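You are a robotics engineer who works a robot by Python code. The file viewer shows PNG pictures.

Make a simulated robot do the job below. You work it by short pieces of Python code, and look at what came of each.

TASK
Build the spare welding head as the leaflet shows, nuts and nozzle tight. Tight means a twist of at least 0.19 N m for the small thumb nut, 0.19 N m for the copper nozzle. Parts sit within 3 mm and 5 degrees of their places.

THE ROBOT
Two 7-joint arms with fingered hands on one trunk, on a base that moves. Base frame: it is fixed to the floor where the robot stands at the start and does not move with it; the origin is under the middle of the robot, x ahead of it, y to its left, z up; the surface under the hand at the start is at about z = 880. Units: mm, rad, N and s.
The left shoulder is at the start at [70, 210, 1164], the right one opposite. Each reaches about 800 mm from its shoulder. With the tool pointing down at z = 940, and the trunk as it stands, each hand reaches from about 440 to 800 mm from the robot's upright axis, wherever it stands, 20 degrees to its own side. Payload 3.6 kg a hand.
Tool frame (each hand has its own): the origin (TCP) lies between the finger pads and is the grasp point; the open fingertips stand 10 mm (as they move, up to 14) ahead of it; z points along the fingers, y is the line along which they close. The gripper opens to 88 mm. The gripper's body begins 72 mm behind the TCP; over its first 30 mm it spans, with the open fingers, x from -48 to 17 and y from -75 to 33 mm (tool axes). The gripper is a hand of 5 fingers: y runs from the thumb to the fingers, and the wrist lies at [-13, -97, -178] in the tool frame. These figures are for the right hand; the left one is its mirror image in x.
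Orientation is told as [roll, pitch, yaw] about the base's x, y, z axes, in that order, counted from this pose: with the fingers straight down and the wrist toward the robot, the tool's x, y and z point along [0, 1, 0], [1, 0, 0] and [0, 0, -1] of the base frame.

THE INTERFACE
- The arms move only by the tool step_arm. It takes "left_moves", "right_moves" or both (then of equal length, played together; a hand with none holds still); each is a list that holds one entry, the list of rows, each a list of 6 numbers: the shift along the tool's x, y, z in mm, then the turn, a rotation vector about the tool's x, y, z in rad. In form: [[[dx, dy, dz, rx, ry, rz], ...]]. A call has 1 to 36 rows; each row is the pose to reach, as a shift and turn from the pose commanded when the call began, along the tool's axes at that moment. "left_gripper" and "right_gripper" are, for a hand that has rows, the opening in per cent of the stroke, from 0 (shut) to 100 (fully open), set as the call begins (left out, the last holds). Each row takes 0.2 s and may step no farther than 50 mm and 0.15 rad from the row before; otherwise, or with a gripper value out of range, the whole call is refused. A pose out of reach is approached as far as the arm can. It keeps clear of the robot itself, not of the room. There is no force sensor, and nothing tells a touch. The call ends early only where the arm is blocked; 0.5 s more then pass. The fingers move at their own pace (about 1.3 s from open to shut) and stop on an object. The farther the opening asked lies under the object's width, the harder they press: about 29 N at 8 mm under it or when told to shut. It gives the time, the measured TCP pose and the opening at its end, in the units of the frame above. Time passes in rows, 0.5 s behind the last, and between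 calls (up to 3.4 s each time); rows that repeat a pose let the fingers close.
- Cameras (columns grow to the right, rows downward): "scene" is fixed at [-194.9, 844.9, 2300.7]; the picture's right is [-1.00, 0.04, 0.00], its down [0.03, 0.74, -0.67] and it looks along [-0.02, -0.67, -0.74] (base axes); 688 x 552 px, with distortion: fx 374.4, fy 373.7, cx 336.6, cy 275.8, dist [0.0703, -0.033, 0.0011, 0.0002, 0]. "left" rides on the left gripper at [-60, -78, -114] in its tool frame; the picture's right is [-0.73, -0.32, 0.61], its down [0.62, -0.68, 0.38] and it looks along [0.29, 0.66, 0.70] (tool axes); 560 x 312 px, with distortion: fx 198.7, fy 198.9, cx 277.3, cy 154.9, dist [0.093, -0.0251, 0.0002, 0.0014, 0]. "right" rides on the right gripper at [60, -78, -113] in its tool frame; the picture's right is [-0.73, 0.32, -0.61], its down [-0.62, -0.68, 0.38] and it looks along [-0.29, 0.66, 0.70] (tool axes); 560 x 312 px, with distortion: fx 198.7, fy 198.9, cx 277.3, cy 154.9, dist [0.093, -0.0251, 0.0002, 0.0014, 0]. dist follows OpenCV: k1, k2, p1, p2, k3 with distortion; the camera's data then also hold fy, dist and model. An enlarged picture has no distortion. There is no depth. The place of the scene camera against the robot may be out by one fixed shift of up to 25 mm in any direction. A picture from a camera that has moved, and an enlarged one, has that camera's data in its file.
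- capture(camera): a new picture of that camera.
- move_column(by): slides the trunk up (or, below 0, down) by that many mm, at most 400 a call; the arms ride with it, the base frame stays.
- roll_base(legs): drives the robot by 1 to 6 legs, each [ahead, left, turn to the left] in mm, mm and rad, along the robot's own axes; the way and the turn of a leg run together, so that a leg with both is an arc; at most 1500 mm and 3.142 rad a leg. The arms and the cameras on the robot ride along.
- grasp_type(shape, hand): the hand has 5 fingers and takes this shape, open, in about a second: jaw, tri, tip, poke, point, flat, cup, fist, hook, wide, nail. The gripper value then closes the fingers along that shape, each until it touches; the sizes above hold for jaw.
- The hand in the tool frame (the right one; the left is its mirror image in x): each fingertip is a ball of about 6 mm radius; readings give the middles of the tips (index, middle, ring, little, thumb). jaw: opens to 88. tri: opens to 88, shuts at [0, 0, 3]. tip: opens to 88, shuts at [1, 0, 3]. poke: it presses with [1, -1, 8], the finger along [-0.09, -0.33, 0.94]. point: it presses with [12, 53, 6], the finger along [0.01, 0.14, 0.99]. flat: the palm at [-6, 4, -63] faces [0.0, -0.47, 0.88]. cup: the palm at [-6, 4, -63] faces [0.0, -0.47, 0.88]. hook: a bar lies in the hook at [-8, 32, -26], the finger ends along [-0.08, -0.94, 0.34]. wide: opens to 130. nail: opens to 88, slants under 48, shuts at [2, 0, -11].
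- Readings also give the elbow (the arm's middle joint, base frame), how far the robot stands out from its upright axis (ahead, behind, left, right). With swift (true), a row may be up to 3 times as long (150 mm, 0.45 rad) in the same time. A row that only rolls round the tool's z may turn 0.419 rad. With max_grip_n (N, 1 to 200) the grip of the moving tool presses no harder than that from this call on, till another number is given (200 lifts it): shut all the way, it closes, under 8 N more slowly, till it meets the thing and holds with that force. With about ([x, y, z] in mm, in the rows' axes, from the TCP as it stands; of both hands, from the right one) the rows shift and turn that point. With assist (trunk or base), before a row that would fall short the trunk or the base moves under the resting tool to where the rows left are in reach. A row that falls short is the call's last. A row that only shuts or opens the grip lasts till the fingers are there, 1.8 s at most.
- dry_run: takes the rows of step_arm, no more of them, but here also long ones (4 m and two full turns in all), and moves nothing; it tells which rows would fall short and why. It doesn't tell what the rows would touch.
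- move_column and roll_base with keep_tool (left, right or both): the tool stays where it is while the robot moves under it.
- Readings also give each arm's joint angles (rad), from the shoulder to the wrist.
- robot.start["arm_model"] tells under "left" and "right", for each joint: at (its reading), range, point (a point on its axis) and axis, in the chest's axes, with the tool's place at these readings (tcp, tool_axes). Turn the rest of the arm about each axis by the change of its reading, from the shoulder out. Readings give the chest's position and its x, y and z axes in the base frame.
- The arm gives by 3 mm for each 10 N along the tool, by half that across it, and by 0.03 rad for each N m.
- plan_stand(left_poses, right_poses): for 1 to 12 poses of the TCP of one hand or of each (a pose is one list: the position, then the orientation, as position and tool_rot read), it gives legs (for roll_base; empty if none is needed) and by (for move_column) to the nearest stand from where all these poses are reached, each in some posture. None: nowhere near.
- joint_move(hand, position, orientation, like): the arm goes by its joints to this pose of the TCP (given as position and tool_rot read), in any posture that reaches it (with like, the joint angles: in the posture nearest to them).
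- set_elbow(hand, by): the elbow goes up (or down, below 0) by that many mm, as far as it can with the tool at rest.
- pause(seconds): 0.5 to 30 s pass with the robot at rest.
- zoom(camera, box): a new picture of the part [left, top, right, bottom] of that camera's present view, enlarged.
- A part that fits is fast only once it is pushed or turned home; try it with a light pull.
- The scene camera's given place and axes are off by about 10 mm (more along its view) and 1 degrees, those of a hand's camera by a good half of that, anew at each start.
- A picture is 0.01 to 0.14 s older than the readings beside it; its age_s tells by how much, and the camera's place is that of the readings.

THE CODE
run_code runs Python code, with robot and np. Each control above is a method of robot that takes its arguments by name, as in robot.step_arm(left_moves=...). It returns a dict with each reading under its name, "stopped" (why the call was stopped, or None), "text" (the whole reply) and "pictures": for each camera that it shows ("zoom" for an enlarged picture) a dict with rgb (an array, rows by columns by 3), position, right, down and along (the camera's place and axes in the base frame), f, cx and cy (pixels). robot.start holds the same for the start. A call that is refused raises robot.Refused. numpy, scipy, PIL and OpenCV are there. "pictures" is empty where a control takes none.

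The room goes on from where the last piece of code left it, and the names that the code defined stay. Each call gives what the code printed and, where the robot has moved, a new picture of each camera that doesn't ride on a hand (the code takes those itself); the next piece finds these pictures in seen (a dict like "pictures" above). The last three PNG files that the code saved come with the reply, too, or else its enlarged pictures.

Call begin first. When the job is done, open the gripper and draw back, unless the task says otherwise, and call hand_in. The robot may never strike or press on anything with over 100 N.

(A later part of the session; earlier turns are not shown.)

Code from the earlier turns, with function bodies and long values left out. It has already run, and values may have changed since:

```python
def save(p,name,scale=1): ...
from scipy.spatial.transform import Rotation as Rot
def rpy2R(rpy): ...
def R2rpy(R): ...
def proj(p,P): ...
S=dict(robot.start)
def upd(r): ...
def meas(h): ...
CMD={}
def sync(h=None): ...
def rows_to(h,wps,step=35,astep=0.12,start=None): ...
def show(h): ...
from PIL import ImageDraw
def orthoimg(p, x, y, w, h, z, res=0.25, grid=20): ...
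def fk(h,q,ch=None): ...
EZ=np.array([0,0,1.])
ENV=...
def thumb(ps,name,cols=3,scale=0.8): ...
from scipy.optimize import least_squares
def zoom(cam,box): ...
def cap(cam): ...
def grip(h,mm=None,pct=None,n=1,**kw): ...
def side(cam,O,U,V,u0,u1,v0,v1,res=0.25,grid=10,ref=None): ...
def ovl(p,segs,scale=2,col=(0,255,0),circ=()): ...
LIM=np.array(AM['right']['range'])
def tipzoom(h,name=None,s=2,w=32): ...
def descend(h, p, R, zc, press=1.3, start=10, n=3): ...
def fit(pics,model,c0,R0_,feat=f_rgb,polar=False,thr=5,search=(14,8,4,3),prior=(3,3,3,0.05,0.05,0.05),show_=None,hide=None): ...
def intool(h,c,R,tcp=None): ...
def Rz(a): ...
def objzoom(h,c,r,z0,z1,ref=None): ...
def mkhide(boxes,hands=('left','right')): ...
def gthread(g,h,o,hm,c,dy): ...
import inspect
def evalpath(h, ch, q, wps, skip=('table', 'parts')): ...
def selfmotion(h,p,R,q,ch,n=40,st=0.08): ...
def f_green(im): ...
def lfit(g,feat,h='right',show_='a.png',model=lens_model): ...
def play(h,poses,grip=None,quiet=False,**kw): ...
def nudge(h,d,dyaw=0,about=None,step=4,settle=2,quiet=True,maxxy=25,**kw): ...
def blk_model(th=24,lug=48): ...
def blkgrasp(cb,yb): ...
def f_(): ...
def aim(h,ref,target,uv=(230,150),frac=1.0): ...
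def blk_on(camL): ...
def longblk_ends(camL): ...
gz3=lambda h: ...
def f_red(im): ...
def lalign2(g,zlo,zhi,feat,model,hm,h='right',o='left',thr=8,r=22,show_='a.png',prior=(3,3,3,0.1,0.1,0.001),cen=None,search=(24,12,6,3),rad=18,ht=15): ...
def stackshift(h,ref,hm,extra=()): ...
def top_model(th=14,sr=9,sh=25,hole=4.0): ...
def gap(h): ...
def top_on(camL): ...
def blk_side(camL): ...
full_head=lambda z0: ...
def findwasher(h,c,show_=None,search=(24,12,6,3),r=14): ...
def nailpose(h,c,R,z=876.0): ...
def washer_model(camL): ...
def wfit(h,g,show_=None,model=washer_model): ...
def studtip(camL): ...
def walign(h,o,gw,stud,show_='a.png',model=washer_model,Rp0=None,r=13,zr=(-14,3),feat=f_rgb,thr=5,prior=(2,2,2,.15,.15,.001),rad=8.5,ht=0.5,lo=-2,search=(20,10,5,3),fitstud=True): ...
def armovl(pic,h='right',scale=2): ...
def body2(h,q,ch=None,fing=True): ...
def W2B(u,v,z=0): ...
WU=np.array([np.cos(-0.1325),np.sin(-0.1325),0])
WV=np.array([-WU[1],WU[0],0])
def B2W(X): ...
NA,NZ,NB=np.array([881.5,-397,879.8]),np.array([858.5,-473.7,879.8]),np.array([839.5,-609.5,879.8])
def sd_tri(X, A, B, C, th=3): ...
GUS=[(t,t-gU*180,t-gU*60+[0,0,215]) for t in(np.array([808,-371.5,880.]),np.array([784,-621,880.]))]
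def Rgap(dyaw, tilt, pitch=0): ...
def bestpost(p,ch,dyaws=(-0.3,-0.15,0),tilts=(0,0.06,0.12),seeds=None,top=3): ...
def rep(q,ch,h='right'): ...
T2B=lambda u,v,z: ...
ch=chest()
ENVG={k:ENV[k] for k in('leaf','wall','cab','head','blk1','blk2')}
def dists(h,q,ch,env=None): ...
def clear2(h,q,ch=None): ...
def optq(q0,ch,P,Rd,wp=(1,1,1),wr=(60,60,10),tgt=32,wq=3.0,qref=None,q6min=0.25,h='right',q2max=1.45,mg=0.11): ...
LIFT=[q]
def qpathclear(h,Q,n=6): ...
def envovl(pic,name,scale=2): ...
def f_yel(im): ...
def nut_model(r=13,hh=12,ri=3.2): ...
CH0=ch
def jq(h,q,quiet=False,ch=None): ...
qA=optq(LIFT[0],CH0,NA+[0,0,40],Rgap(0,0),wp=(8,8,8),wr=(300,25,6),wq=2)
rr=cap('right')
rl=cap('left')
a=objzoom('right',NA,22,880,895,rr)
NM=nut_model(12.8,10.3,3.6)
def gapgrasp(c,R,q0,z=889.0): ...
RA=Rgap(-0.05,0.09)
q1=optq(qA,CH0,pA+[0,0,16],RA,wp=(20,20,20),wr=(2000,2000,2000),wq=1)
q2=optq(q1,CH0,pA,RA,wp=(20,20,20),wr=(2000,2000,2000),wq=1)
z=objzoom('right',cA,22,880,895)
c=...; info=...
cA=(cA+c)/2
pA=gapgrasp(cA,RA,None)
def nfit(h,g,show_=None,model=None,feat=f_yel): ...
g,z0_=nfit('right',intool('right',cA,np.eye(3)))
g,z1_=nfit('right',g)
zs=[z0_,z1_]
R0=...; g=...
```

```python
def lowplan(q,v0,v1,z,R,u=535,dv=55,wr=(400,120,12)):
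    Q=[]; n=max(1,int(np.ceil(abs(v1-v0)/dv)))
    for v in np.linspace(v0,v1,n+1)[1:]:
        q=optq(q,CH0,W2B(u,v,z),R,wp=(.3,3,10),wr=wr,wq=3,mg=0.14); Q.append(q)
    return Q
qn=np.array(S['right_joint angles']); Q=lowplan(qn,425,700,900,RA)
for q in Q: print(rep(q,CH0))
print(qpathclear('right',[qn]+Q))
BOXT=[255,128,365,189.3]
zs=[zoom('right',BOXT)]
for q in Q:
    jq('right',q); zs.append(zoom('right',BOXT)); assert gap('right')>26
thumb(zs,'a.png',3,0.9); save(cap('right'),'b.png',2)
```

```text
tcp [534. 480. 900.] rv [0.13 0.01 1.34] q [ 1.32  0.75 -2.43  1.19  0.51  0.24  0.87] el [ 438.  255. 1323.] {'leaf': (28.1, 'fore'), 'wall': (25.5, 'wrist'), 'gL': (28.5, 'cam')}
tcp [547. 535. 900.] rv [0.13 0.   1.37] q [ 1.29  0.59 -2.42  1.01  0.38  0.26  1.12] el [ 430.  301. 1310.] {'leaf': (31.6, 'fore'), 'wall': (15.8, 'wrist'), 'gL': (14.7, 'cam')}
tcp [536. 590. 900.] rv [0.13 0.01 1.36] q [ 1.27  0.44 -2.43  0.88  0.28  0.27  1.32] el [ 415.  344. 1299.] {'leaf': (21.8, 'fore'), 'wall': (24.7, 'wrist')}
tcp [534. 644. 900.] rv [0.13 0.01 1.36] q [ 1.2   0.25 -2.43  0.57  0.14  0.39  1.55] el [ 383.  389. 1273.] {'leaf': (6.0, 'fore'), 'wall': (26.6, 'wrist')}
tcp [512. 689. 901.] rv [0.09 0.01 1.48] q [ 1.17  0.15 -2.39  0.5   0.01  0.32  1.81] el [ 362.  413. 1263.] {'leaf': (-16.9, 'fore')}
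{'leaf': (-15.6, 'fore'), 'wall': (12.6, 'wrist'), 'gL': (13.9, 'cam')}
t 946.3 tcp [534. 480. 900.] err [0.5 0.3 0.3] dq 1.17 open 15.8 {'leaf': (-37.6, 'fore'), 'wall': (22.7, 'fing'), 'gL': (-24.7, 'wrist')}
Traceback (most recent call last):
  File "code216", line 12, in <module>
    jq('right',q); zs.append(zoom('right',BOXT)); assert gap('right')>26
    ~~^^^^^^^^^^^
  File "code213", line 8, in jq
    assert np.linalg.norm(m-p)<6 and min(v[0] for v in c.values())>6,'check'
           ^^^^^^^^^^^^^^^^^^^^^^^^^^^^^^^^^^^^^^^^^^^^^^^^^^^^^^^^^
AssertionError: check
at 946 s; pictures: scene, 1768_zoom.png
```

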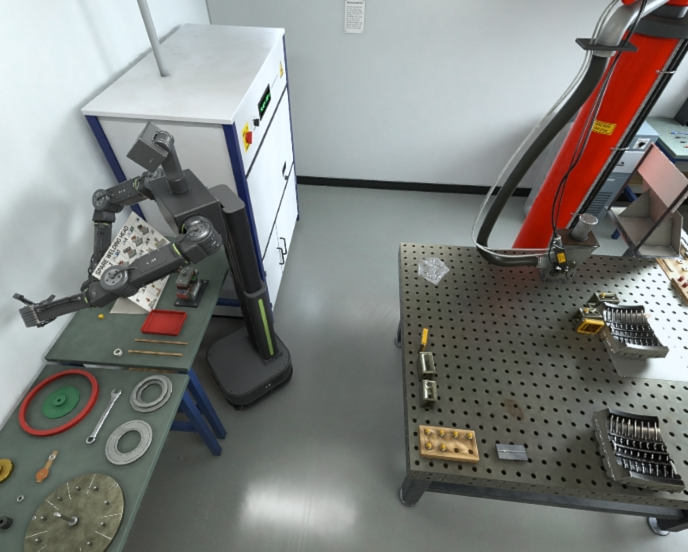

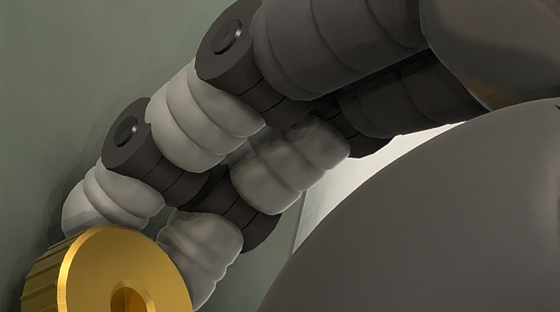

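```python
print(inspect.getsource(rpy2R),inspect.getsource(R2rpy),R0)
R0=np.array([[0,1,0],[1,0,0],[0,0,-1.]])
sync(); print(S['right_tool_rot'],S['right_joint angles'],S['right_opening'],gap('right'))
p,R,pts,_=fk('right',S['right_joint angles']); print(np.abs(R-meas('right')[1]).max(),B2W(pts[5]).round(),B2W(pts[3]).round())
rl=cap('left'); envovl(rl,'a.png'); save(cap('right'),'b.png',2); save(zoom('scene',[60,170,240,340]),'c.png',1.5)
```

```text
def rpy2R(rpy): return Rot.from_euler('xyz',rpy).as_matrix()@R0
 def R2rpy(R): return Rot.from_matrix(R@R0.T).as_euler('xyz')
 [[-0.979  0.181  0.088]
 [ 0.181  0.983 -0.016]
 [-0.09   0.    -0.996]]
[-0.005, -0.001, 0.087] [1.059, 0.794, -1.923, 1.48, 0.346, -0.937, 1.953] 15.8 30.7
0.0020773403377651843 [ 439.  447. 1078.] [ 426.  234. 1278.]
at 946 s; pictures: a.png, b.png, c.png
```

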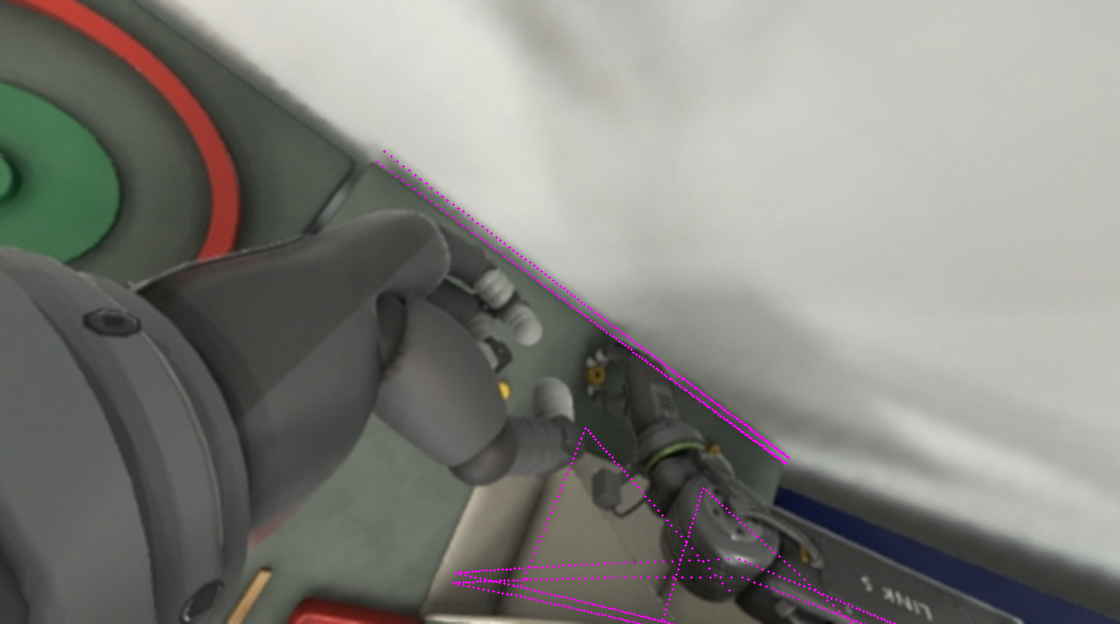

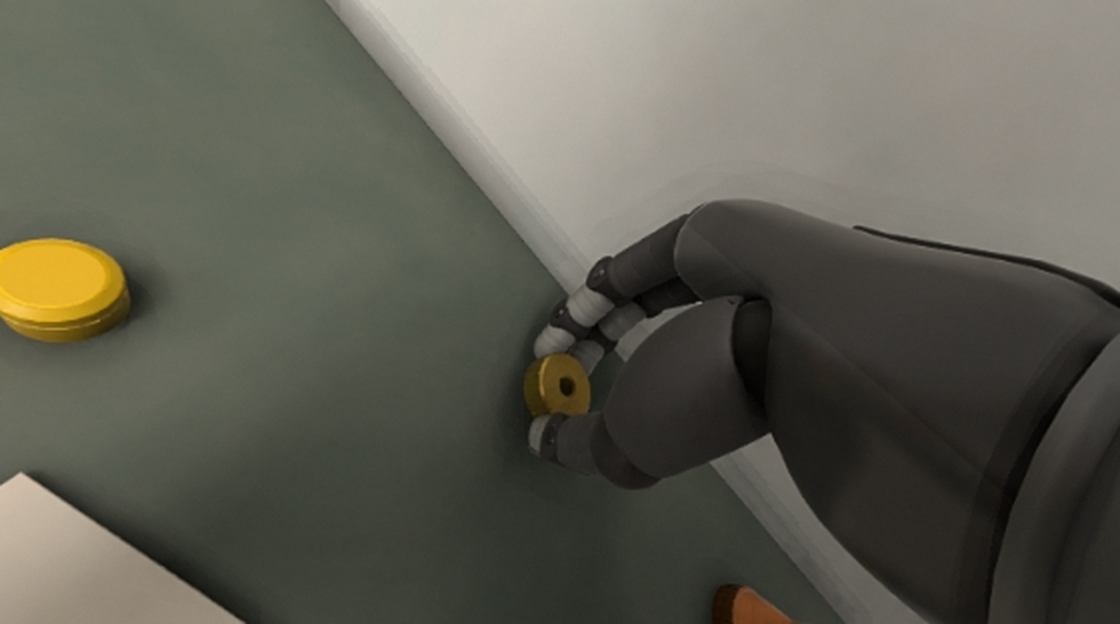

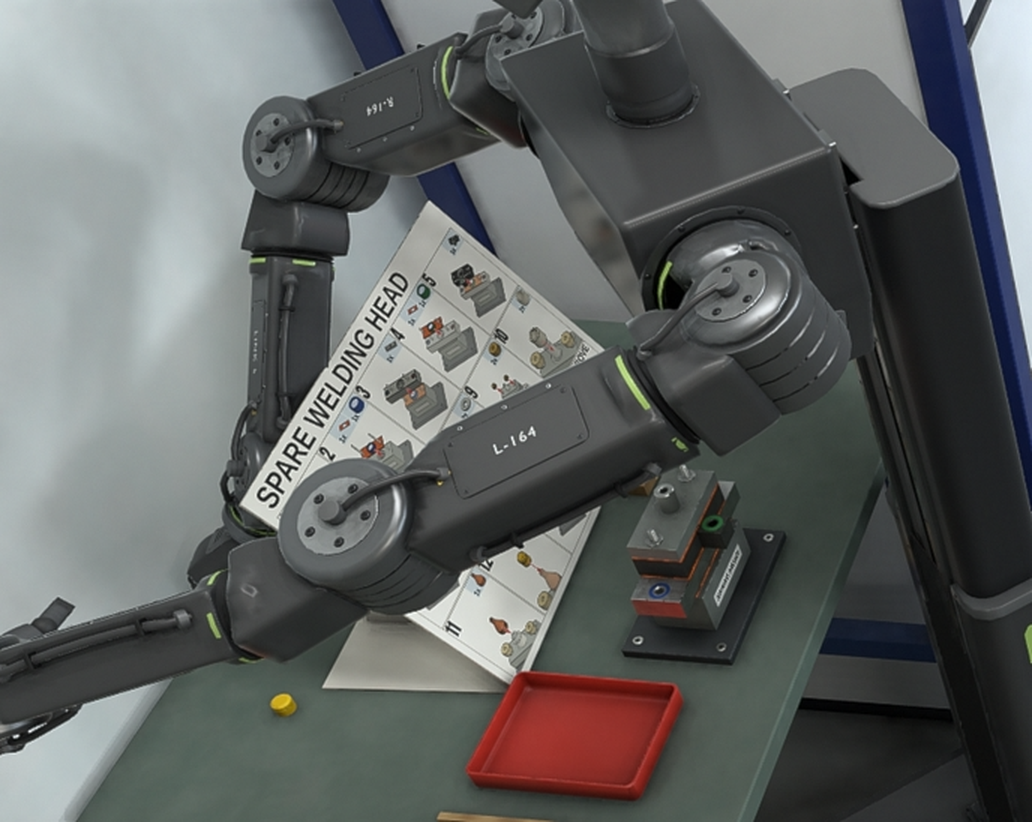

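```python
qn=np.array(S['right_joint angles']); pn,Rn=meas('right'); pT,RT,_,_=fk('right',Q[0],CH0)
rvv=Rot.from_matrix(Rn.T@RT).as_rotvec(); print(rvv,B2W(pn),B2W(pT))
BACK=[]; q=qn.copy()
for t in np.linspace(0,1,13)[1:]:
    Rt_=Rn@Rot.from_rotvec(rvv*t).as_matrix(); qr=qn+(Q[0]-qn)*t
    def res(q):
        p,R,pts,_=fk('right',q,CH0); return np.r_[(p-pT)*[1,1,5],Rot.from_matrix(Rt_.T@R).as_rotvec()*[400,200,50],(q-qr)*15]
    q=least_squares(res,qr,bounds=(LIM[:,0]+.1,LIM[:,1]-.1),x_scale=0.1).x; BACK.append(q)
    p,R,pts,_=fk('right',q,CH0); c=clear2('right',q,CH0); print(q.round(2),B2W(p).round(),'wrist',B2W(pts[5]).round(),'el',B2W(pts[3]).round(),c['leaf'],c['wall'],c['gL'])
```

```text
[-0.058 -0.075 -1.391] [534.316 480.401 900.3  ] [533.824 479.992 899.999]
[ 1.08  0.81 -1.96  1.46  0.32 -0.84  1.89] [534. 480. 900.] wrist [ 445.  438. 1077.] el [ 424.  232. 1284.] (-36.0, 'fore') (20.5, 'fing') (-21.2, 'wrist')
[ 1.09  0.83 -1.99  1.47  0.28 -0.75  1.83] [534. 480. 900.] wrist [ 450.  429. 1077.] el [ 425.  227. 1288.] (-33.7, 'fore') (20.0, 'fing') (-15.4, 'wrist')
[ 1.1   0.84 -2.    1.46  0.24 -0.67  1.76] [534. 480. 900.] wrist [ 455.  420. 1077.] el [ 426.  223. 1291.] (-30.5, 'fore') (18.7, 'fing') (-7.0, 'wrist')
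[ 1.1   0.86 -2.01  1.45  0.21 -0.57  1.69] [534. 480. 900.] wrist [ 462.  412. 1077.] el [ 427.  218. 1293.] (-26.1, 'fore') (17.3, 'fing') (2.6, 'wrist')
[ 1.11  0.87 -2.02  1.44  0.19 -0.48  1.6 ] [534. 480. 900.] wrist [ 470.  405. 1077.] el [ 427.  214. 1295.] (-21.0, 'fore') (16.6, 'fing') (2.6, 'cam')
[ 1.11  0.88 -2.02  1.41  0.2  -0.38  1.49] [534. 480. 900.] wrist [ 479.  399. 1077.] el [ 427.  212. 1296.] (-15.2, 'fore') (16.6, 'fing') (-9.9, 'cam')
[ 1.12  0.88 -2.03  1.38  0.23 -0.27  1.35] [534. 480. 900.] wrist [ 488.  393. 1078.] el [ 427.  211. 1298.] (-8.6, 'fore') (17.3, 'fing') (-22.2, 'cam')
[ 1.14  0.88 -2.07  1.35  0.29 -0.17  1.21] [534. 480. 900.] wrist [ 498.  389. 1078.] el [ 429.  213. 1301.] (-1.4, 'fore') (18.6, 'fing') (-14.2, 'cam')
[ 1.18  0.86 -2.14  1.31  0.37 -0.07  1.09] [534. 480. 900.] wrist [ 508.  387. 1078.] el [ 431.  220. 1306.] (6.1, 'fore') (20.5, 'fing') (-2.9, 'cam')
[ 1.23  0.83 -2.23  1.28  0.43  0.03  0.99] [534. 480. 900.] wrist [ 517.  385. 1078.] el [ 434.  230. 1312.] (13.7, 'fore') (23.0, 'fing') (7.8, 'cam')
[ 1.28  0.79 -2.33  1.24  0.48  0.13  0.92] [534. 480. 900.] wrist [ 526.  384. 1079.] el [ 437.  242. 1318.] (21.0, 'fore') (25.8, 'fing') (18.2, 'cam')
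[ 1.32  0.75 -2.43  1.19  0.51  0.24  0.87] [534. 480. 900.] wrist [ 535.  384. 1079.] el [ 438.  255. 1323.] (28.1, 'fore') (25.5, 'wrist') (28.5, 'cam')
at 946 s; pictures: none, as the robot has not moved
```

```python
qT=Q[2]; pT,RT,_,_=fk('right',qT,CH0); rvv=Rot.from_matrix(Rn.T@RT).as_rotvec()
BACK=[]; q=qn.copy()
for t in np.linspace(0,1,11)[1:]:
    Rt_=Rn@Rot.from_rotvec(rvv*t).as_matrix(); qr=qn+(qT-qn)*t; pt_=pn+(pT-pn)*t
    def res(q):
        p,R,pts,_=fk('right',q,CH0); return np.r_[(p-pt_)*[1,1,5],Rot.from_matrix(Rt_.T@R).as_rotvec()*[400,200,50],(q-qr)*15]
    q=least_squares(res,qr,bounds=(LIM[:,0]+.1,LIM[:,1]-.1),x_scale=0.1).x
    p,R,pts,_=fk('right',q,CH0); c=clear2('right',q,CH0); print(q.round(2),B2W(p).round(),'wrist',B2W(pts[5]).round(),c['leaf'],c['wall'],c['gL'])
    if abs(q[5])>0.08: BACK.append(q)
    assert c['wall'][0]>12
def jraw(h,q):
    assert np.abs(rpy2R([0,0,0])-np.array([[0,1,0],[1,0,0],[0,0,-1.]])).max()<1e-9
    p,R,_,_=fk(h,q,CH0)
    r=upd(robot.joint_move(hand=h,position=[float(v) for v in p],orientation=[float(v) for v in R2rpy(R)],like=[float(v) for v in q]))
    if r['stopped']: print('STOPPED',r['stopped']); sync(h); raise RuntimeError('stopped')
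    CMD[h]=(p,R); qm=np.array(S[h+'_joint angles']); print('t',S['t'],'err',(meas(h)[0]-p).round(1),'dq %.2f'%np.abs(qm-q).max(),'gap',gap(h)); return qm
zs=[zoom('scene',[70,190,200,330])]
for i,q in enumerate(BACK[:4]):
    jraw('right',q); zs.append(zoom('scene',[70,190,200,330]))
thumb(zs,'a.png',3,0.75)
```

```text
[ 1.09  0.78 -1.98  1.44  0.33 -0.82  1.88] [535. 491. 900.] wrist [ 446.  448. 1078.] (-34.8, 'fore') (19.7, 'fing') (-18.4, 'wrist')
[ 1.13  0.76 -2.03  1.42  0.31 -0.72  1.82] [535. 502. 900.] wrist [ 452.  448. 1077.] (-31.2, 'fore') (19.1, 'fing') (-13.0, 'wrist')
[ 1.16  0.74 -2.08  1.38  0.29 -0.62  1.75] [535. 513. 900.] wrist [ 460.  449. 1077.] (-25.7, 'fore') (17.0, 'fing') (-5.9, 'wrist')
[ 1.19  0.72 -2.13  1.35  0.27 -0.51  1.69] [535. 524. 900.] wrist [ 468.  451. 1077.] (-19.2, 'fore') (15.8, 'fing') (2.7, 'wrist')
[ 1.22  0.69 -2.17  1.3   0.26 -0.39  1.62] [535. 535. 900.] wrist [ 478.  454. 1077.] (-11.9, 'fore') (15.4, 'fing') (12.7, 'wrist')
[ 1.24  0.66 -2.22  1.24  0.26 -0.27  1.55] [536. 546. 900.] wrist [ 489.  459. 1077.] (-4.2, 'fore') (16.0, 'fing') (24.1, 'wrist')
[ 1.26  0.62 -2.27  1.17  0.26 -0.14  1.48] [536. 557. 900.] wrist [ 500.  466. 1078.] (3.7, 'fore') (17.4, 'fing') (36.5, 'wrist')
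[ 1.27  0.56 -2.32  1.09  0.27 -0.01  1.42] [536. 568. 900.] wrist [ 512.  474. 1078.] (11.2, 'fore') (19.7, 'fing') (41.3, 'cam')
[ 1.28  0.51 -2.37  0.99  0.27  0.13  1.36] [536. 579. 900.] wrist [ 524.  483. 1078.] (17.1, 'fore') (22.8, 'fing') (43.1, 'cam')
[ 1.27  0.44 -2.43  0.88  0.28  0.27  1.32] [536. 590. 900.] wrist [ 535.  494. 1079.] (21.8, 'fore') (24.7, 'wrist') (47.5, 'cam')
t 947.2 err [ 0.6 -0.1  0.8] dq 0.02 gap 29.1
t 948.2 err [ 0.4  1.3 -0.5] dq 0.02 gap 29.7
t 949.1 err [-1.  -0.2 -0.4] dq 0.03 gap 29.7
t 950.0 err [ 1.3 -0.2  0.2] dq 0.03 gap 29.7
at 950 s; pictures: scene, a.png
```

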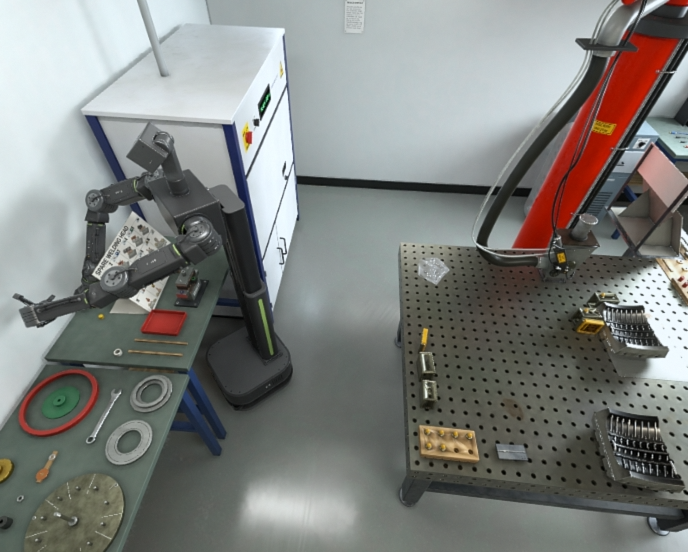

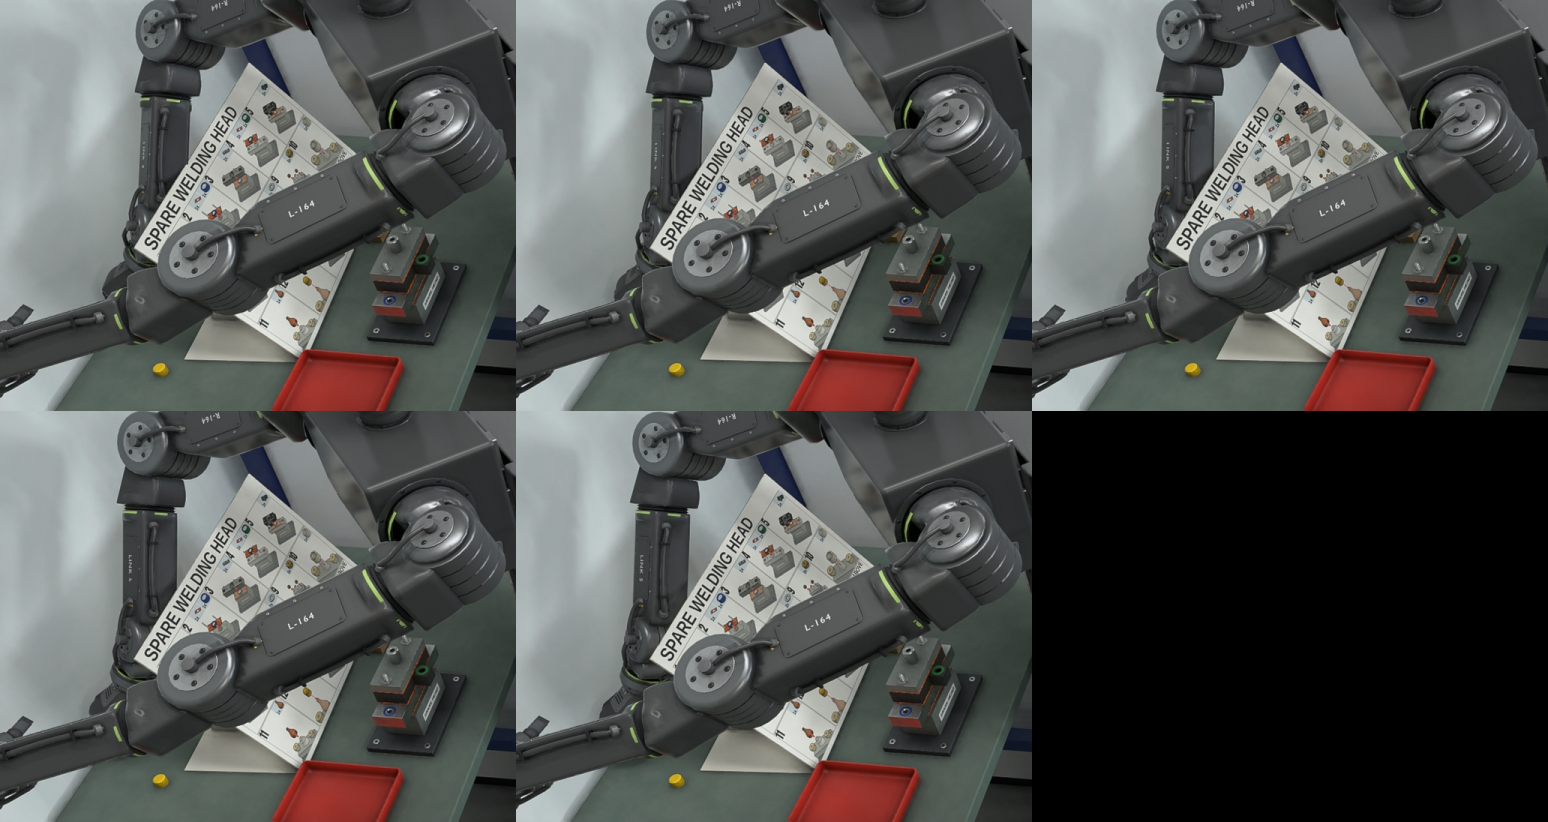

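```python
for q in BACK[4:]: jraw('right',q)
save(zoom('right',[245,160,345,216]),'a.png',2)
rl=cap('left'); envovl(rl,'b.png')
sc=cap('scene'); z=zoom('scene',[70,190,230,350]); envovl(z,'c.png')
```

```text
t 951.0 err [1.4 0.5 0.5] dq 0.08 gap 29.7
t 952.0 err [ 0.6 -0.1  1. ] dq 0.03 gap 29.7
t 953.1 err [ 0.5 -0.1  0.3] dq 0.04 gap 29.7
t 954.2 err [-0.6  0.6 -0.1] dq 0.04 gap 29.7
t 955.2 err [ 0.7  1.3 -0.3] dq 0.08 gap 29.7
at 955 s; pictures: scene, a.png, b.png, c.png
```

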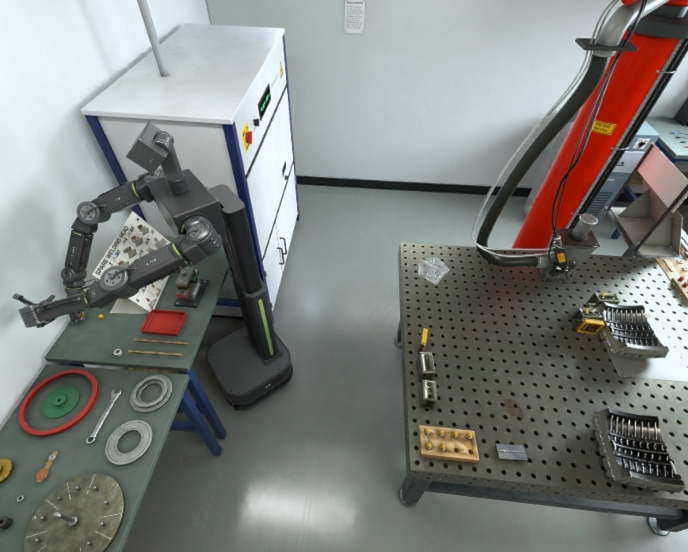

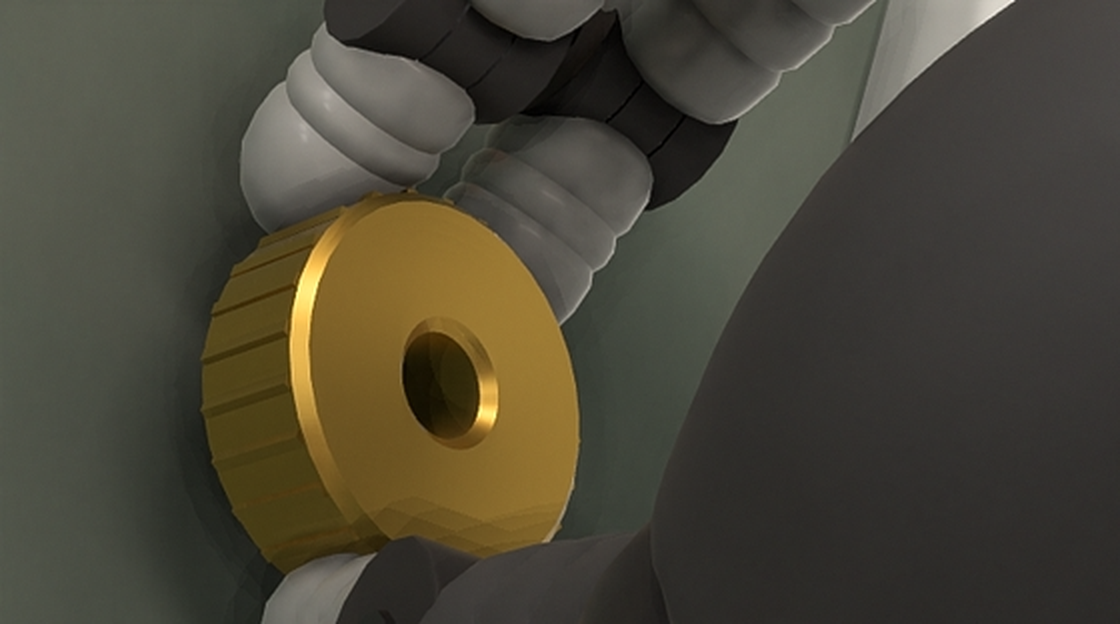

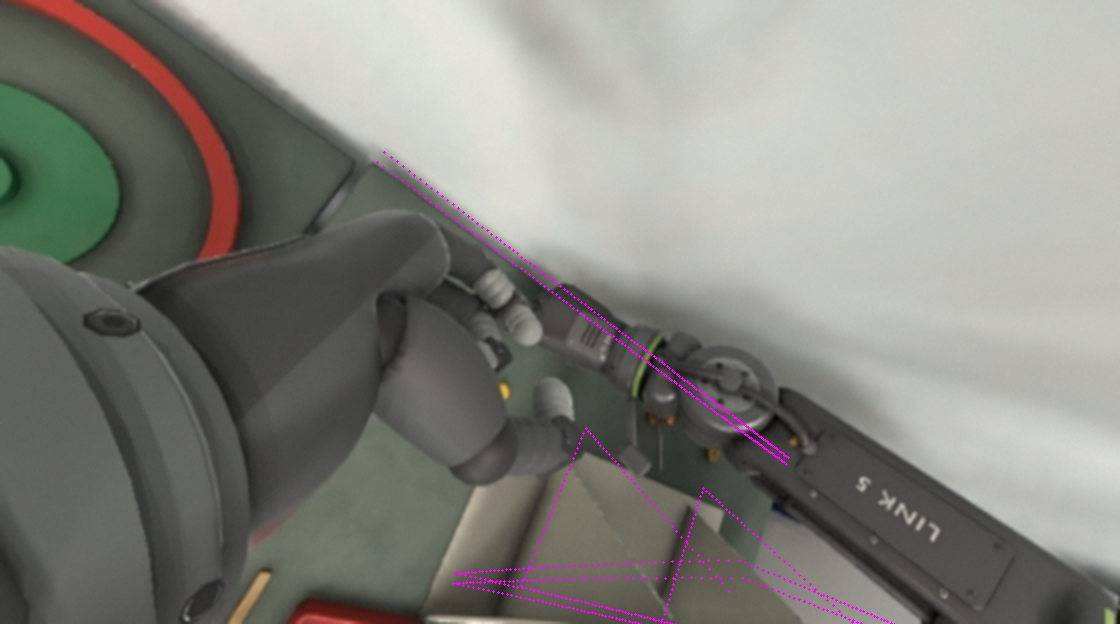

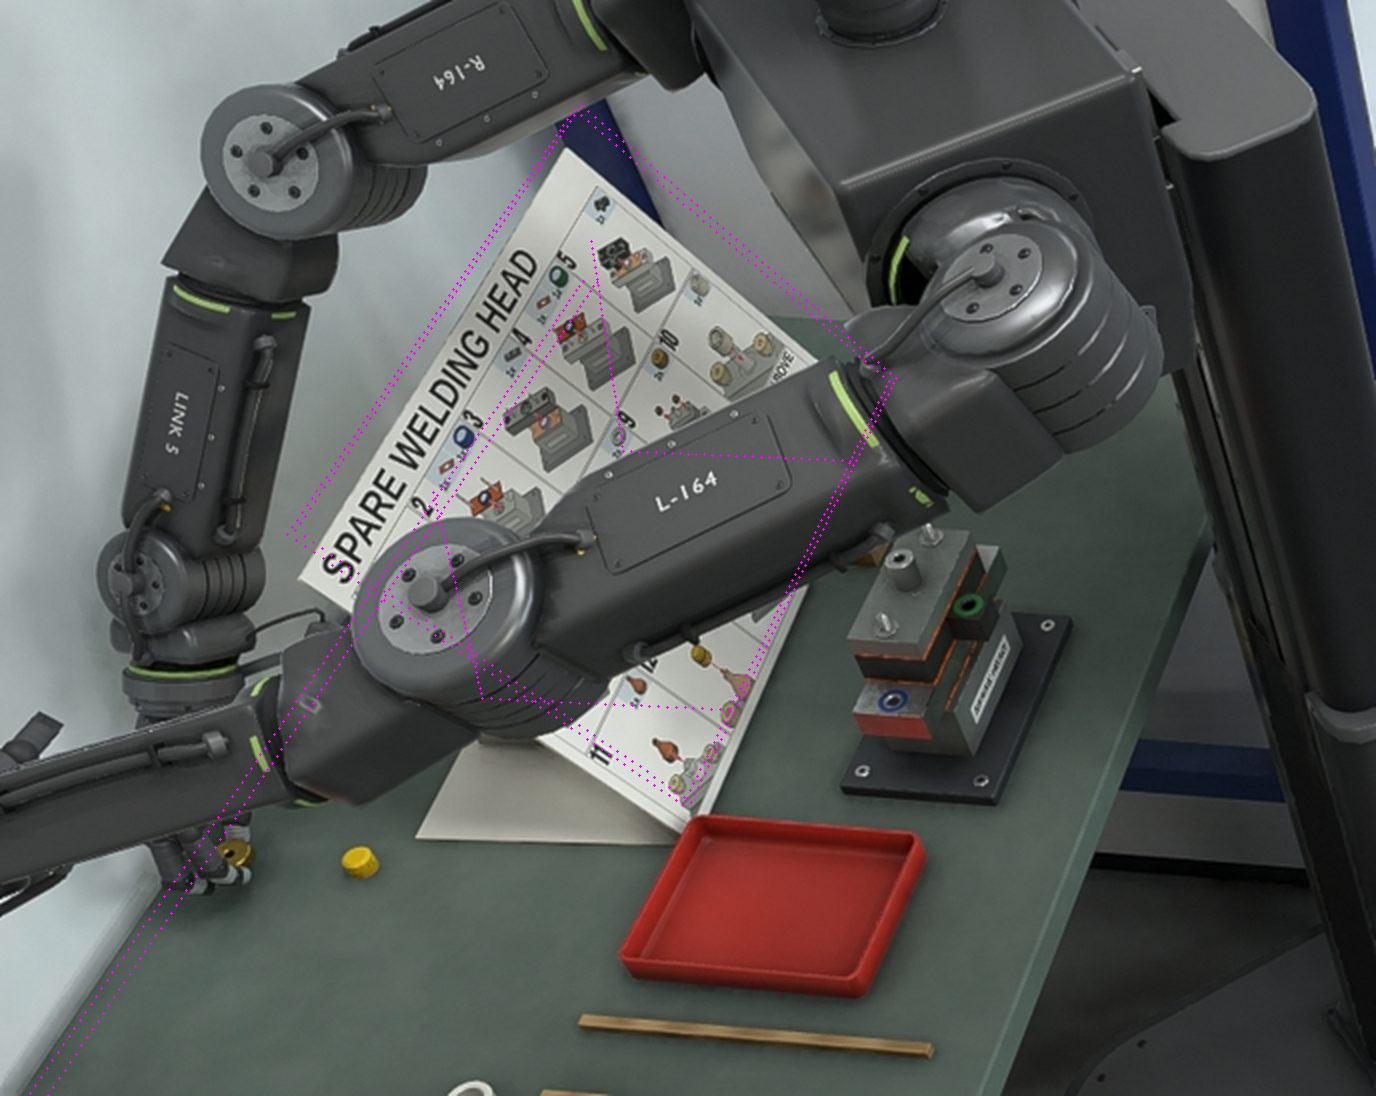

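```python
z=zoom('left',[195,200,395,312]); save(z,'a.png',2); zLf=z
im=orthoimg(z,720,-450,560,330,881.5,res=0.5,grid=20); im.save('b.png')
```

```text
at 955 s; pictures: a.png, b.png
```

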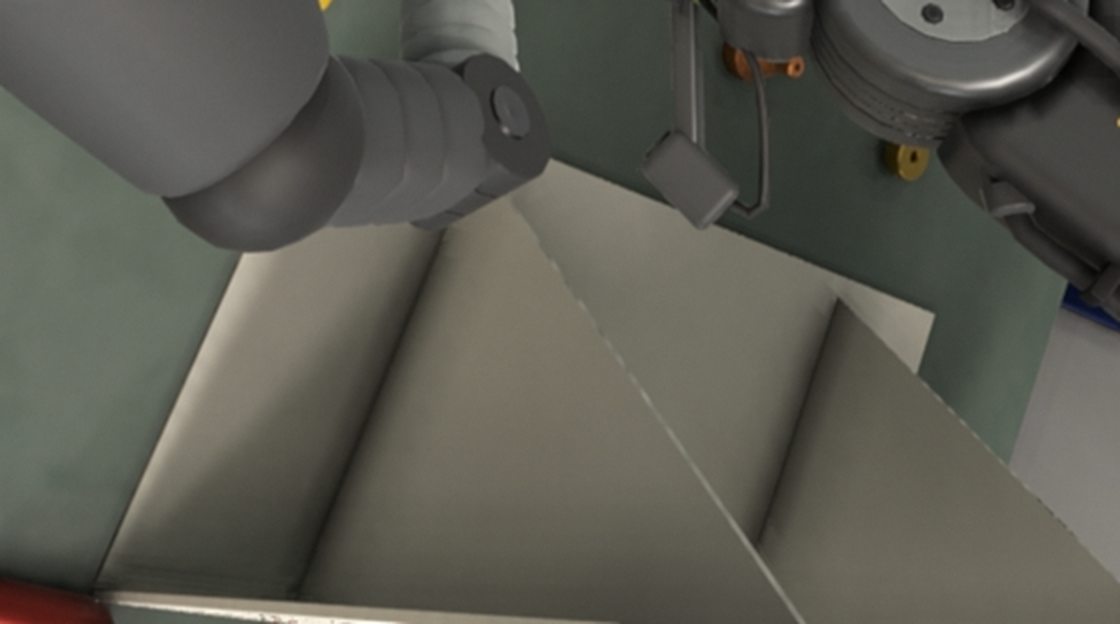

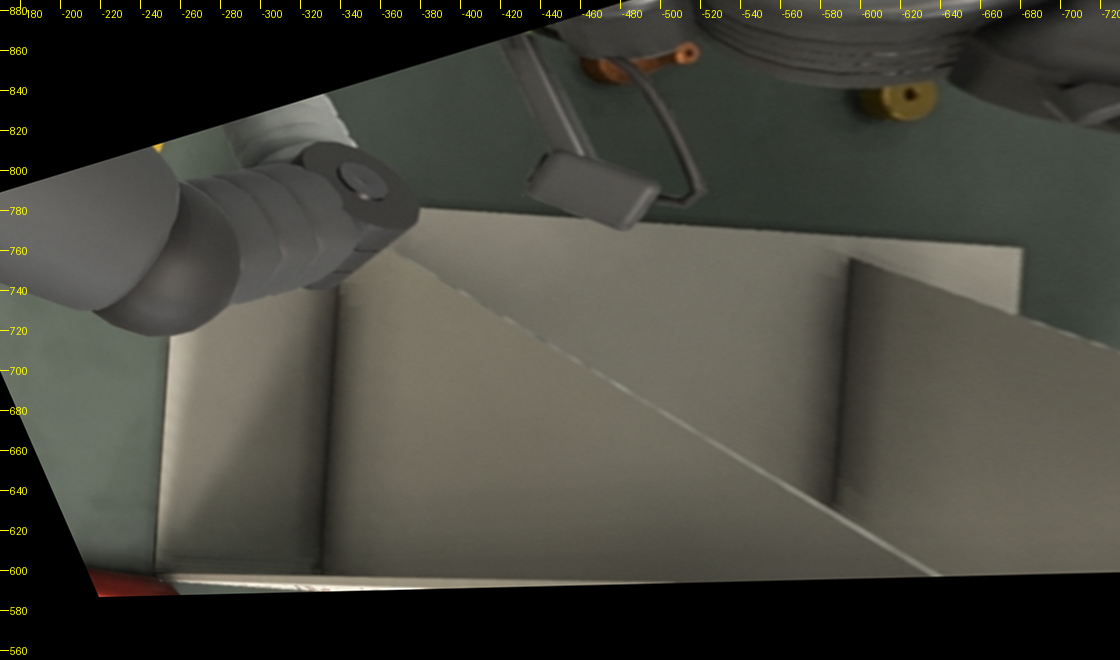

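```python
LEAF0=ENV['leaf']; GUS0=GUS; GUSB0={k:ENV[k] for k in('gusL','gusR')}
def setleaf(BLnew,dth):
    global GUS
    Qz=Rz(dth); BL0=np.array([633,-270,0.]); T=lambda X:np.r_[BLnew[:2],0]+Qz@(np.array(X,float)-BL0)
    O,A,lo,hi=LEAF0; ENV['leaf']=ENVG['leaf']=(T(O),Qz@A,lo,hi); GUS=[tuple(T(x) for x in g_) for g_ in GUS0]
    for k,(O,A,lo,hi) in GUSB0.items(): ENV[k]=(T(O),Qz@A,lo,hi)
setleaf(np.array([598,-247.]),0.03); O,A,lo,hi=ENV['leaf']; print(GUS[1][0],B2W(O))
def envovl(pic,name,scale=2):
    O,A,lo,hi=ENV['leaf']
    cs=[O+A@np.array([a,b,c]) for c in(lo[2],hi[2]) for a,b in((lo[0],lo[1]),(hi[0],lo[1]),(hi[0],hi[1]),(lo[0],hi[1]))]
    L=[(cs[i],cs[(i+1)%4]) for i in range(4)]+[(cs[4+i],cs[4+(i+1)%4]) for i in range(4)]
    for g_ in GUS: L+=[(g_[0],g_[1]),(g_[0],g_[2])]
    im=ovl(pic,[],scale); d=ImageDraw.Draw(im)
    for a,b in L:
        X=a+(b-a)*np.linspace(0,1,int(np.linalg.norm(b-a)/6))[:,None]; X=X[((X-pic['position'])@pic['along'])>0.45*np.linalg.norm(X-pic['position'],axis=1)]
        if len(X):
            for u,v in (proj(pic,X)+0.5)*scale-0.5: d.ellipse([u-1,v-1,u+1,v+1],fill=(255,0,255))
    im.save(name)
envovl(zLf,'a.png')
qn=np.array(S['right_joint angles']); RA=Rgap(-0.05,0.09)
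Q=[]; q=qn
for v in(630,672):
    q=optq(q,CH0,W2B(528,v,899),RA,wp=(1,3,10),wr=(400,120,8),wq=3,mg=0.14); Q.append(q); print(rep(q,CH0))
q3=optq(q,CH0,fk('right',q,CH0)[0]-[0,0,9],fk('right',q,CH0)[1],wp=(10,10,10),wr=(900,900,900),wq=1); print(rep(q3,CH0)); print(qpathclear('right',[qn]+Q))
```

```text
[ 759.46  -593.313  880.   ] [ 397.443  545.873 1143.568]
tcp [528. 630. 899.] rv [ 0.   -0.09  0.03] q [ 1.25  0.33 -2.43  0.77  0.2   0.25  1.5 ] el [ 399.  373. 1289.] {'leaf': (39.1, 'fore'), 'wall': (33.1, 'fing')}
tcp [528. 672. 899.] rv [-0.   -0.09  0.13] q [ 1.19  0.19 -2.43  0.55  0.03  0.27  1.81] el [ 370.  405. 1268.] {'leaf': (20.0, 'fore'), 'wall': (31.0, 'fing')}
tcp [528. 672. 890.] rv [-0.   -0.09  0.13] q [ 1.14  0.15 -2.46  0.45  0.12  0.31  1.75] el [ 359.  410. 1255.] {'leaf': (9.2, 'fore'), 'wall': (31.1, 'fing')}
{'leaf': (24.0, 'fore'), 'wall': (25.8, 'wrist'), 'gL': (51.6, 'cam')}
at 955 s; pictures: a.png
```

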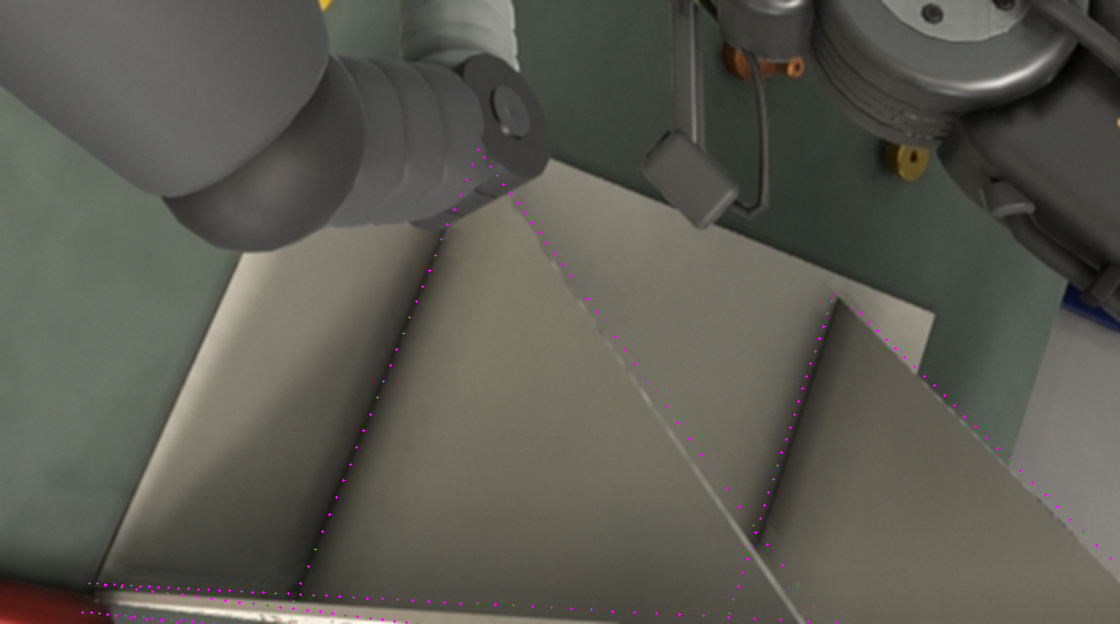

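```python
def qrun(Q,lim=14,hold=None,h='right'):
    assert np.abs(rpy2R([0,0,0])-np.array([[0,1,0],[1,0,0],[0,0,-1.]])).max()<1e-9
    qn=np.array(S[h+'_joint angles']); c=qpathclear(h,[qn]+list(Q)); print('path',c)
    assert all(v[0]>=lim for v in c.values()),'too tight'
    for q in Q:
        assert np.abs(q-np.array(S[h+'_joint angles'])).max()<0.75,'big step'
        qm=jq(h,q); assert np.abs(qm-q).max()<0.25
        if hold: assert gap(h)>hold,'lost'
def setdown(zb,op=40,up=25,h='right'):
    # zb: TCP height at which the part stands on the table
    p,R_=CMD[h]; m=meas(h)[0]; nudge(h,[0,0,zb-0.8-m[2]],step=2); show(h)
    print({k:v for k,v in clear2(h,S[h+'_joint angles']).items() if v[0]<40})
    grip(h,op,n=3,max_grip_n=200); nudge(h,[0,0,up],step=6)
q=optq(qn,CH0,W2B(534,650,899),RA,wp=(1,3,10),wr=(400,120,8),wq=3,mg=0.14); print(rep(q,CH0))
qrun([q],hold=26)
setdown(891.0)
NA2=W2B(534,650,879.8); z=objzoom('right',NA2,22,880,895)
c,Rp,info=fit([z],NM,NA2,np.eye(3),f_yel,False,6,search=(24,12,6,3),prior=(4,4,.2,.001,.001,.001),hide=mkhide([],('right',)),show_='a.png'); print(B2W(c).round(1),info); NA2=c
```

```text
tcp [534. 650. 899.] rv [ 0.   -0.09  0.04] q [ 1.2   0.25 -2.43  0.59  0.13  0.32  1.62] el [ 382.  391. 1273.] {'leaf': (31.7, 'fore'), 'wall': (27.0, 'fing')}
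path {'leaf': (35.3, 'fore'), 'wall': (21.8, 'fing'), 'gL': (51.6, 'cam')}
t 957.0 tcp [534. 651. 899.] err [0.2 1.  0.2] dq 0.06 open 16.1 {'leaf': (34.9, 'fore'), 'wall': (29.2, 'fing')}
right t 958.4 pos [ 893.3 -170.6  890.7] rpy [-0.091  0.002  1.401] open 16.1 err [-2.3  1.   0.7] [-0.001  0.     0.002]
{'leaf': (27.5, 'fore'), 'wall': (29.7, 'fing')}
right opening 38.3 [[7.1, 26.2, 3.5], [-8.0, 26.3, 5.0], [0.1, -25.6, 1.8]]
[540.3 653.4 879.8] [(74, 33)]
at 962 s; pictures: scene, a.png
```

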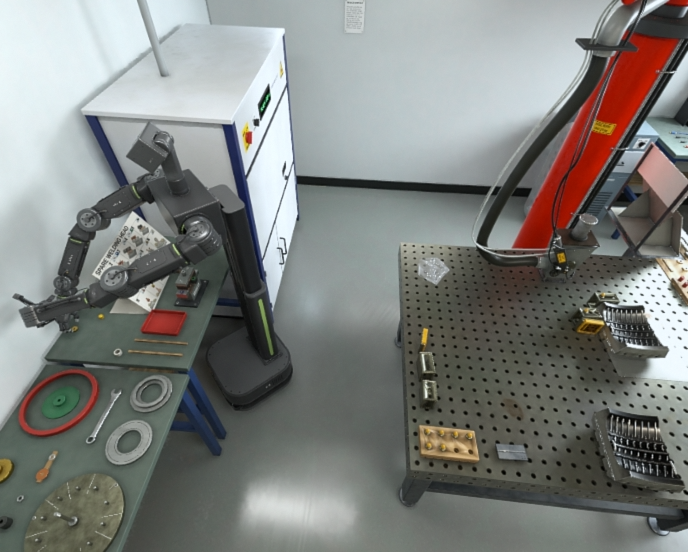

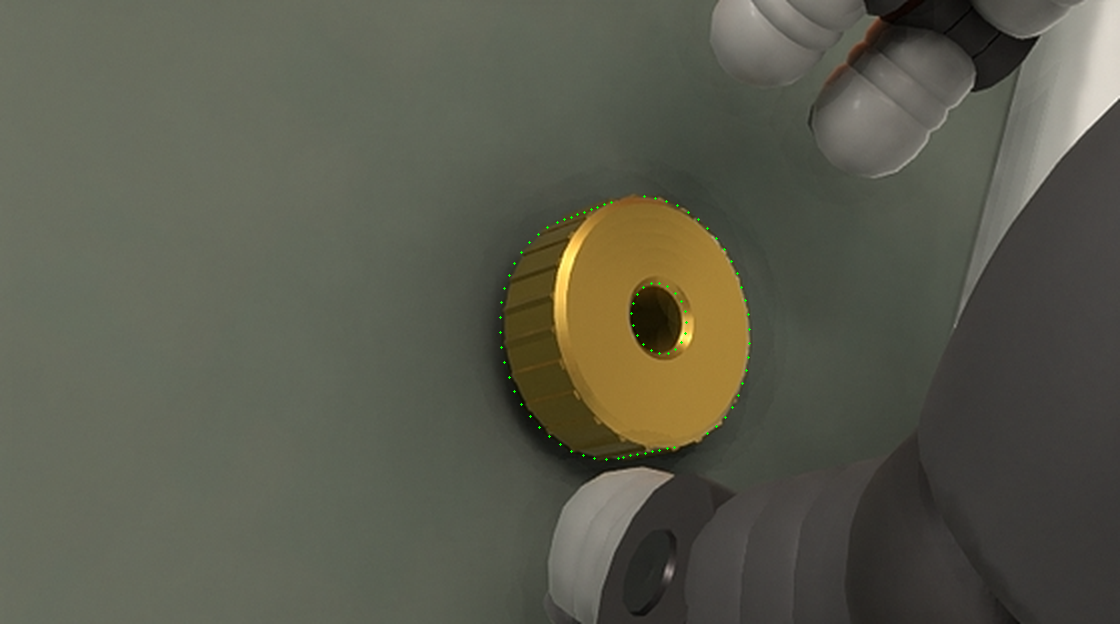

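```python
def lowplan(q,v0,v1,z,R,u=532,dv=60,wr=(300,60,12),wu=.3):
    Q=[]; n=max(1,int(np.ceil(abs(v1-v0)/dv)))
    for v in np.linspace(v0,v1,n+1)[1:]:
        q=optq(q,CH0,W2B(u,v,z),R,wp=(wu,3,10),wr=wr,wq=3,mg=0.14,tgt=34); Q.append(q)
    return Q
qn=np.array(S['right_joint angles']); RZ_=Rgap(0.0,0.03)
Q=lowplan(qn,650,400,938,RZ_)
Q.append(optq(Q[-1],CH0,NZ+[0,0,58],RZ_,wp=(10,10,10),wr=(900,900,200),wq=1,mg=0.14))
for q in Q: print(rep(q,CH0))
qrun(Q)
rr=cap('right'); a=objzoom('right',NZ,22,880,920,rr); save(a,'a.png',2)
im,_=side('right',NZ*[1,1,0],np.cross(EZ,(NZ-rr['position'])*[1,1,0])/np.linalg.norm((NZ-rr['position'])[:2]),EZ,-25,25,860,930,res=0.08,grid=5,ref=rr); im.save('b.png')
```

```text
tcp [528. 600. 938.] rv [-0.   -0.04  0.01] q [ 1.36  0.52 -2.35  1.04 -0.12  0.24  1.72] el [ 428.  329. 1327.] {'wall': (26.4, 'wrist')}
tcp [527. 550. 938.] rv [ 0.   -0.04 -0.01] q [ 1.31  0.72 -2.18  1.19 -0.56  0.23  1.95] el [ 437.  270. 1323.] {'wall': (25.8, 'wrist')}
tcp [529. 500. 938.] rv [-0.   -0.04  0.03] q [ 1.22  0.89 -2.02  1.31 -0.89  0.24  2.14] el [ 434.  215. 1318.] {'wall': (27.2, 'wrist')}
tcp [530. 450. 938.] rv [-0.   -0.04  0.05] q [ 1.16  1.03 -1.96  1.39 -0.9   0.25  2.07] el [ 427.  172. 1321.] {'wall': (28.3, 'wrist')}
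tcp [530. 400. 938.] rv [-0.   -0.04  0.05] q [ 1.13  1.15 -1.96  1.44 -0.7   0.26  1.81] el [ 418.  138. 1329.] {'wall': (28.7, 'palm')}
tcp [537. 346. 938.] rv [-0.   -0.03  0.01] q [ 1.03  1.25 -1.88  1.4  -0.51  0.38  1.53] el [ 405.  109. 1333.] {'wall': (17.0, 'wrist')}
path {'leaf': (48.0, 'fore'), 'wall': (13.9, 'wrist'), 'gL': (47.0, 'cam'), 'gR': (57.8, 'cam')}
Traceback (most recent call last):
  File "code224", line 10, in <module>
    qrun(Q)
    ~~~~^^^
  File "code223", line 4, in qrun
    assert all(v[0]>=lim for v in c.values()),'too tight'
           ~~~^^^^^^^^^^^^^^^^^^^^^^^^^^^^^^^
AssertionError: too tight
at 962 s; pictures: none, as the robot has not moved
```

```python
def lowplan(q,v0,v1,z,R,u=524,dv=60,wr=(300,60,12),wu=.3):
    Q=[]; n=max(1,int(np.ceil(abs(v1-v0)/dv)))
    for v in np.linspace(v0,v1,n+1)[1:]:
        qr=q.copy(); qr[2]=-2.42
        q=optq(q,CH0,W2B(u,v,z),R,wp=(wu,3,10),wr=wr,wq=np.array([2,2,14,2,2,2,2]),qref=qr,mg=0.13,tgt=38,q6min=0.17); Q.append(q)
    return Q
def exact(q,p,R):
    qr=q.copy(); qr[2]=-2.42
    return optq(q,CH0,p,R,wp=(20,20,20),wr=(2000,2000,2000),wq=np.array([1,1,8,1,1,1,1]),qref=qr,mg=0.13,q6min=0.17)
RZ_=Rgap(0.0,0.08)
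Q=lowplan(qn,650,400,938,RZ_); Q.append(exact(Q[-1],NZ+[0,0,58]-4*WU,RZ_))
for q in Q: print(rep(q,CH0))
qrun(Q)
rr=cap('right'); a=objzoom('right',NZ,22,880,920,rr); save(a,'a.png',2)
im,_=side('right',NZ*[1,1,0],np.cross(EZ,(NZ-rr['position'])*[1,1,0])/np.linalg.norm((NZ-rr['position'])[:2]),EZ,-25,25,860,930,res=0.08,grid=5,ref=rr); im.save('b.png')
```

```text
tcp [524. 600. 938.] rv [ 0.   -0.08 -0.01] q [ 1.4   0.51 -2.41  1.09  0.02  0.17  1.58] el [ 430.  332. 1334.] {'wall': (36.6, 'wrist')}
tcp [524. 550. 938.] rv [ 0.   -0.08 -0.04] q [ 1.42  0.65 -2.41  1.23  0.08  0.17  1.39] el [ 440.  289. 1343.] {'wall': (33.5, 'wrist'), 'gL': (39.0, 'cam')}
tcp [523. 500. 938.] rv [ 0.   -0.08 -0.05] q [ 1.43  0.79 -2.41  1.34  0.15  0.16  1.23] el [ 444.  247. 1350.] {'wall': (33.0, 'wrist')}
tcp [524. 450. 938.] rv [ 0.   -0.08 -0.03] q [ 1.43  0.93 -2.42  1.42  0.18  0.17  1.1 ] el [ 441.  205. 1354.] {'wall': (34.3, 'wrist')}
tcp [524. 400. 938.] rv [ 0.   -0.08 -0.  ] q [ 1.42  1.07 -2.42  1.48  0.2   0.18  1.  ] el [ 433.  164. 1358.] {'wall': (37.0, 'wrist')}
tcp [533. 346. 938.] rv [ 0.   -0.08 -0.  ] q [ 1.41  1.18 -2.42  1.46  0.17  0.28  0.96] el [ 421.  131. 1360.] {'wall': (28.6, 'fing')}
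path {'leaf': (48.0, 'fore'), 'wall': (25.6, 'wrist'), 'gL': (41.6, 'cam'), 'gR': (50.2, 'cam')}
t 963.6 tcp [523. 601. 938.] err [-0.7  0.9 -0.4] dq 0.09 open 39.4 {}
t 965.5 tcp [523. 551. 938.] err [ 0.1  1.3 -0.4] dq 0.04 open 39.4 {}
t 966.6 tcp [523. 500. 938.] err [-0.   0.4  0. ] dq 0.04 open 39.4 {}
t 967.7 tcp [523. 450. 938.] err [-0.4  0.  -0.2] dq 0.04 open 39.4 {}
t 968.8 tcp [524. 400. 938.] err [-0.5 -0.3 -0.4] dq 0.09 open 39.4 {}
t 969.8 tcp [533. 345. 938.] err [-0.4 -0.8 -0.1] dq 0.08 open 39.4 {'wall': (31.4, 'fing')}
at 970 s; pictures: scene, a.png, b.png
```

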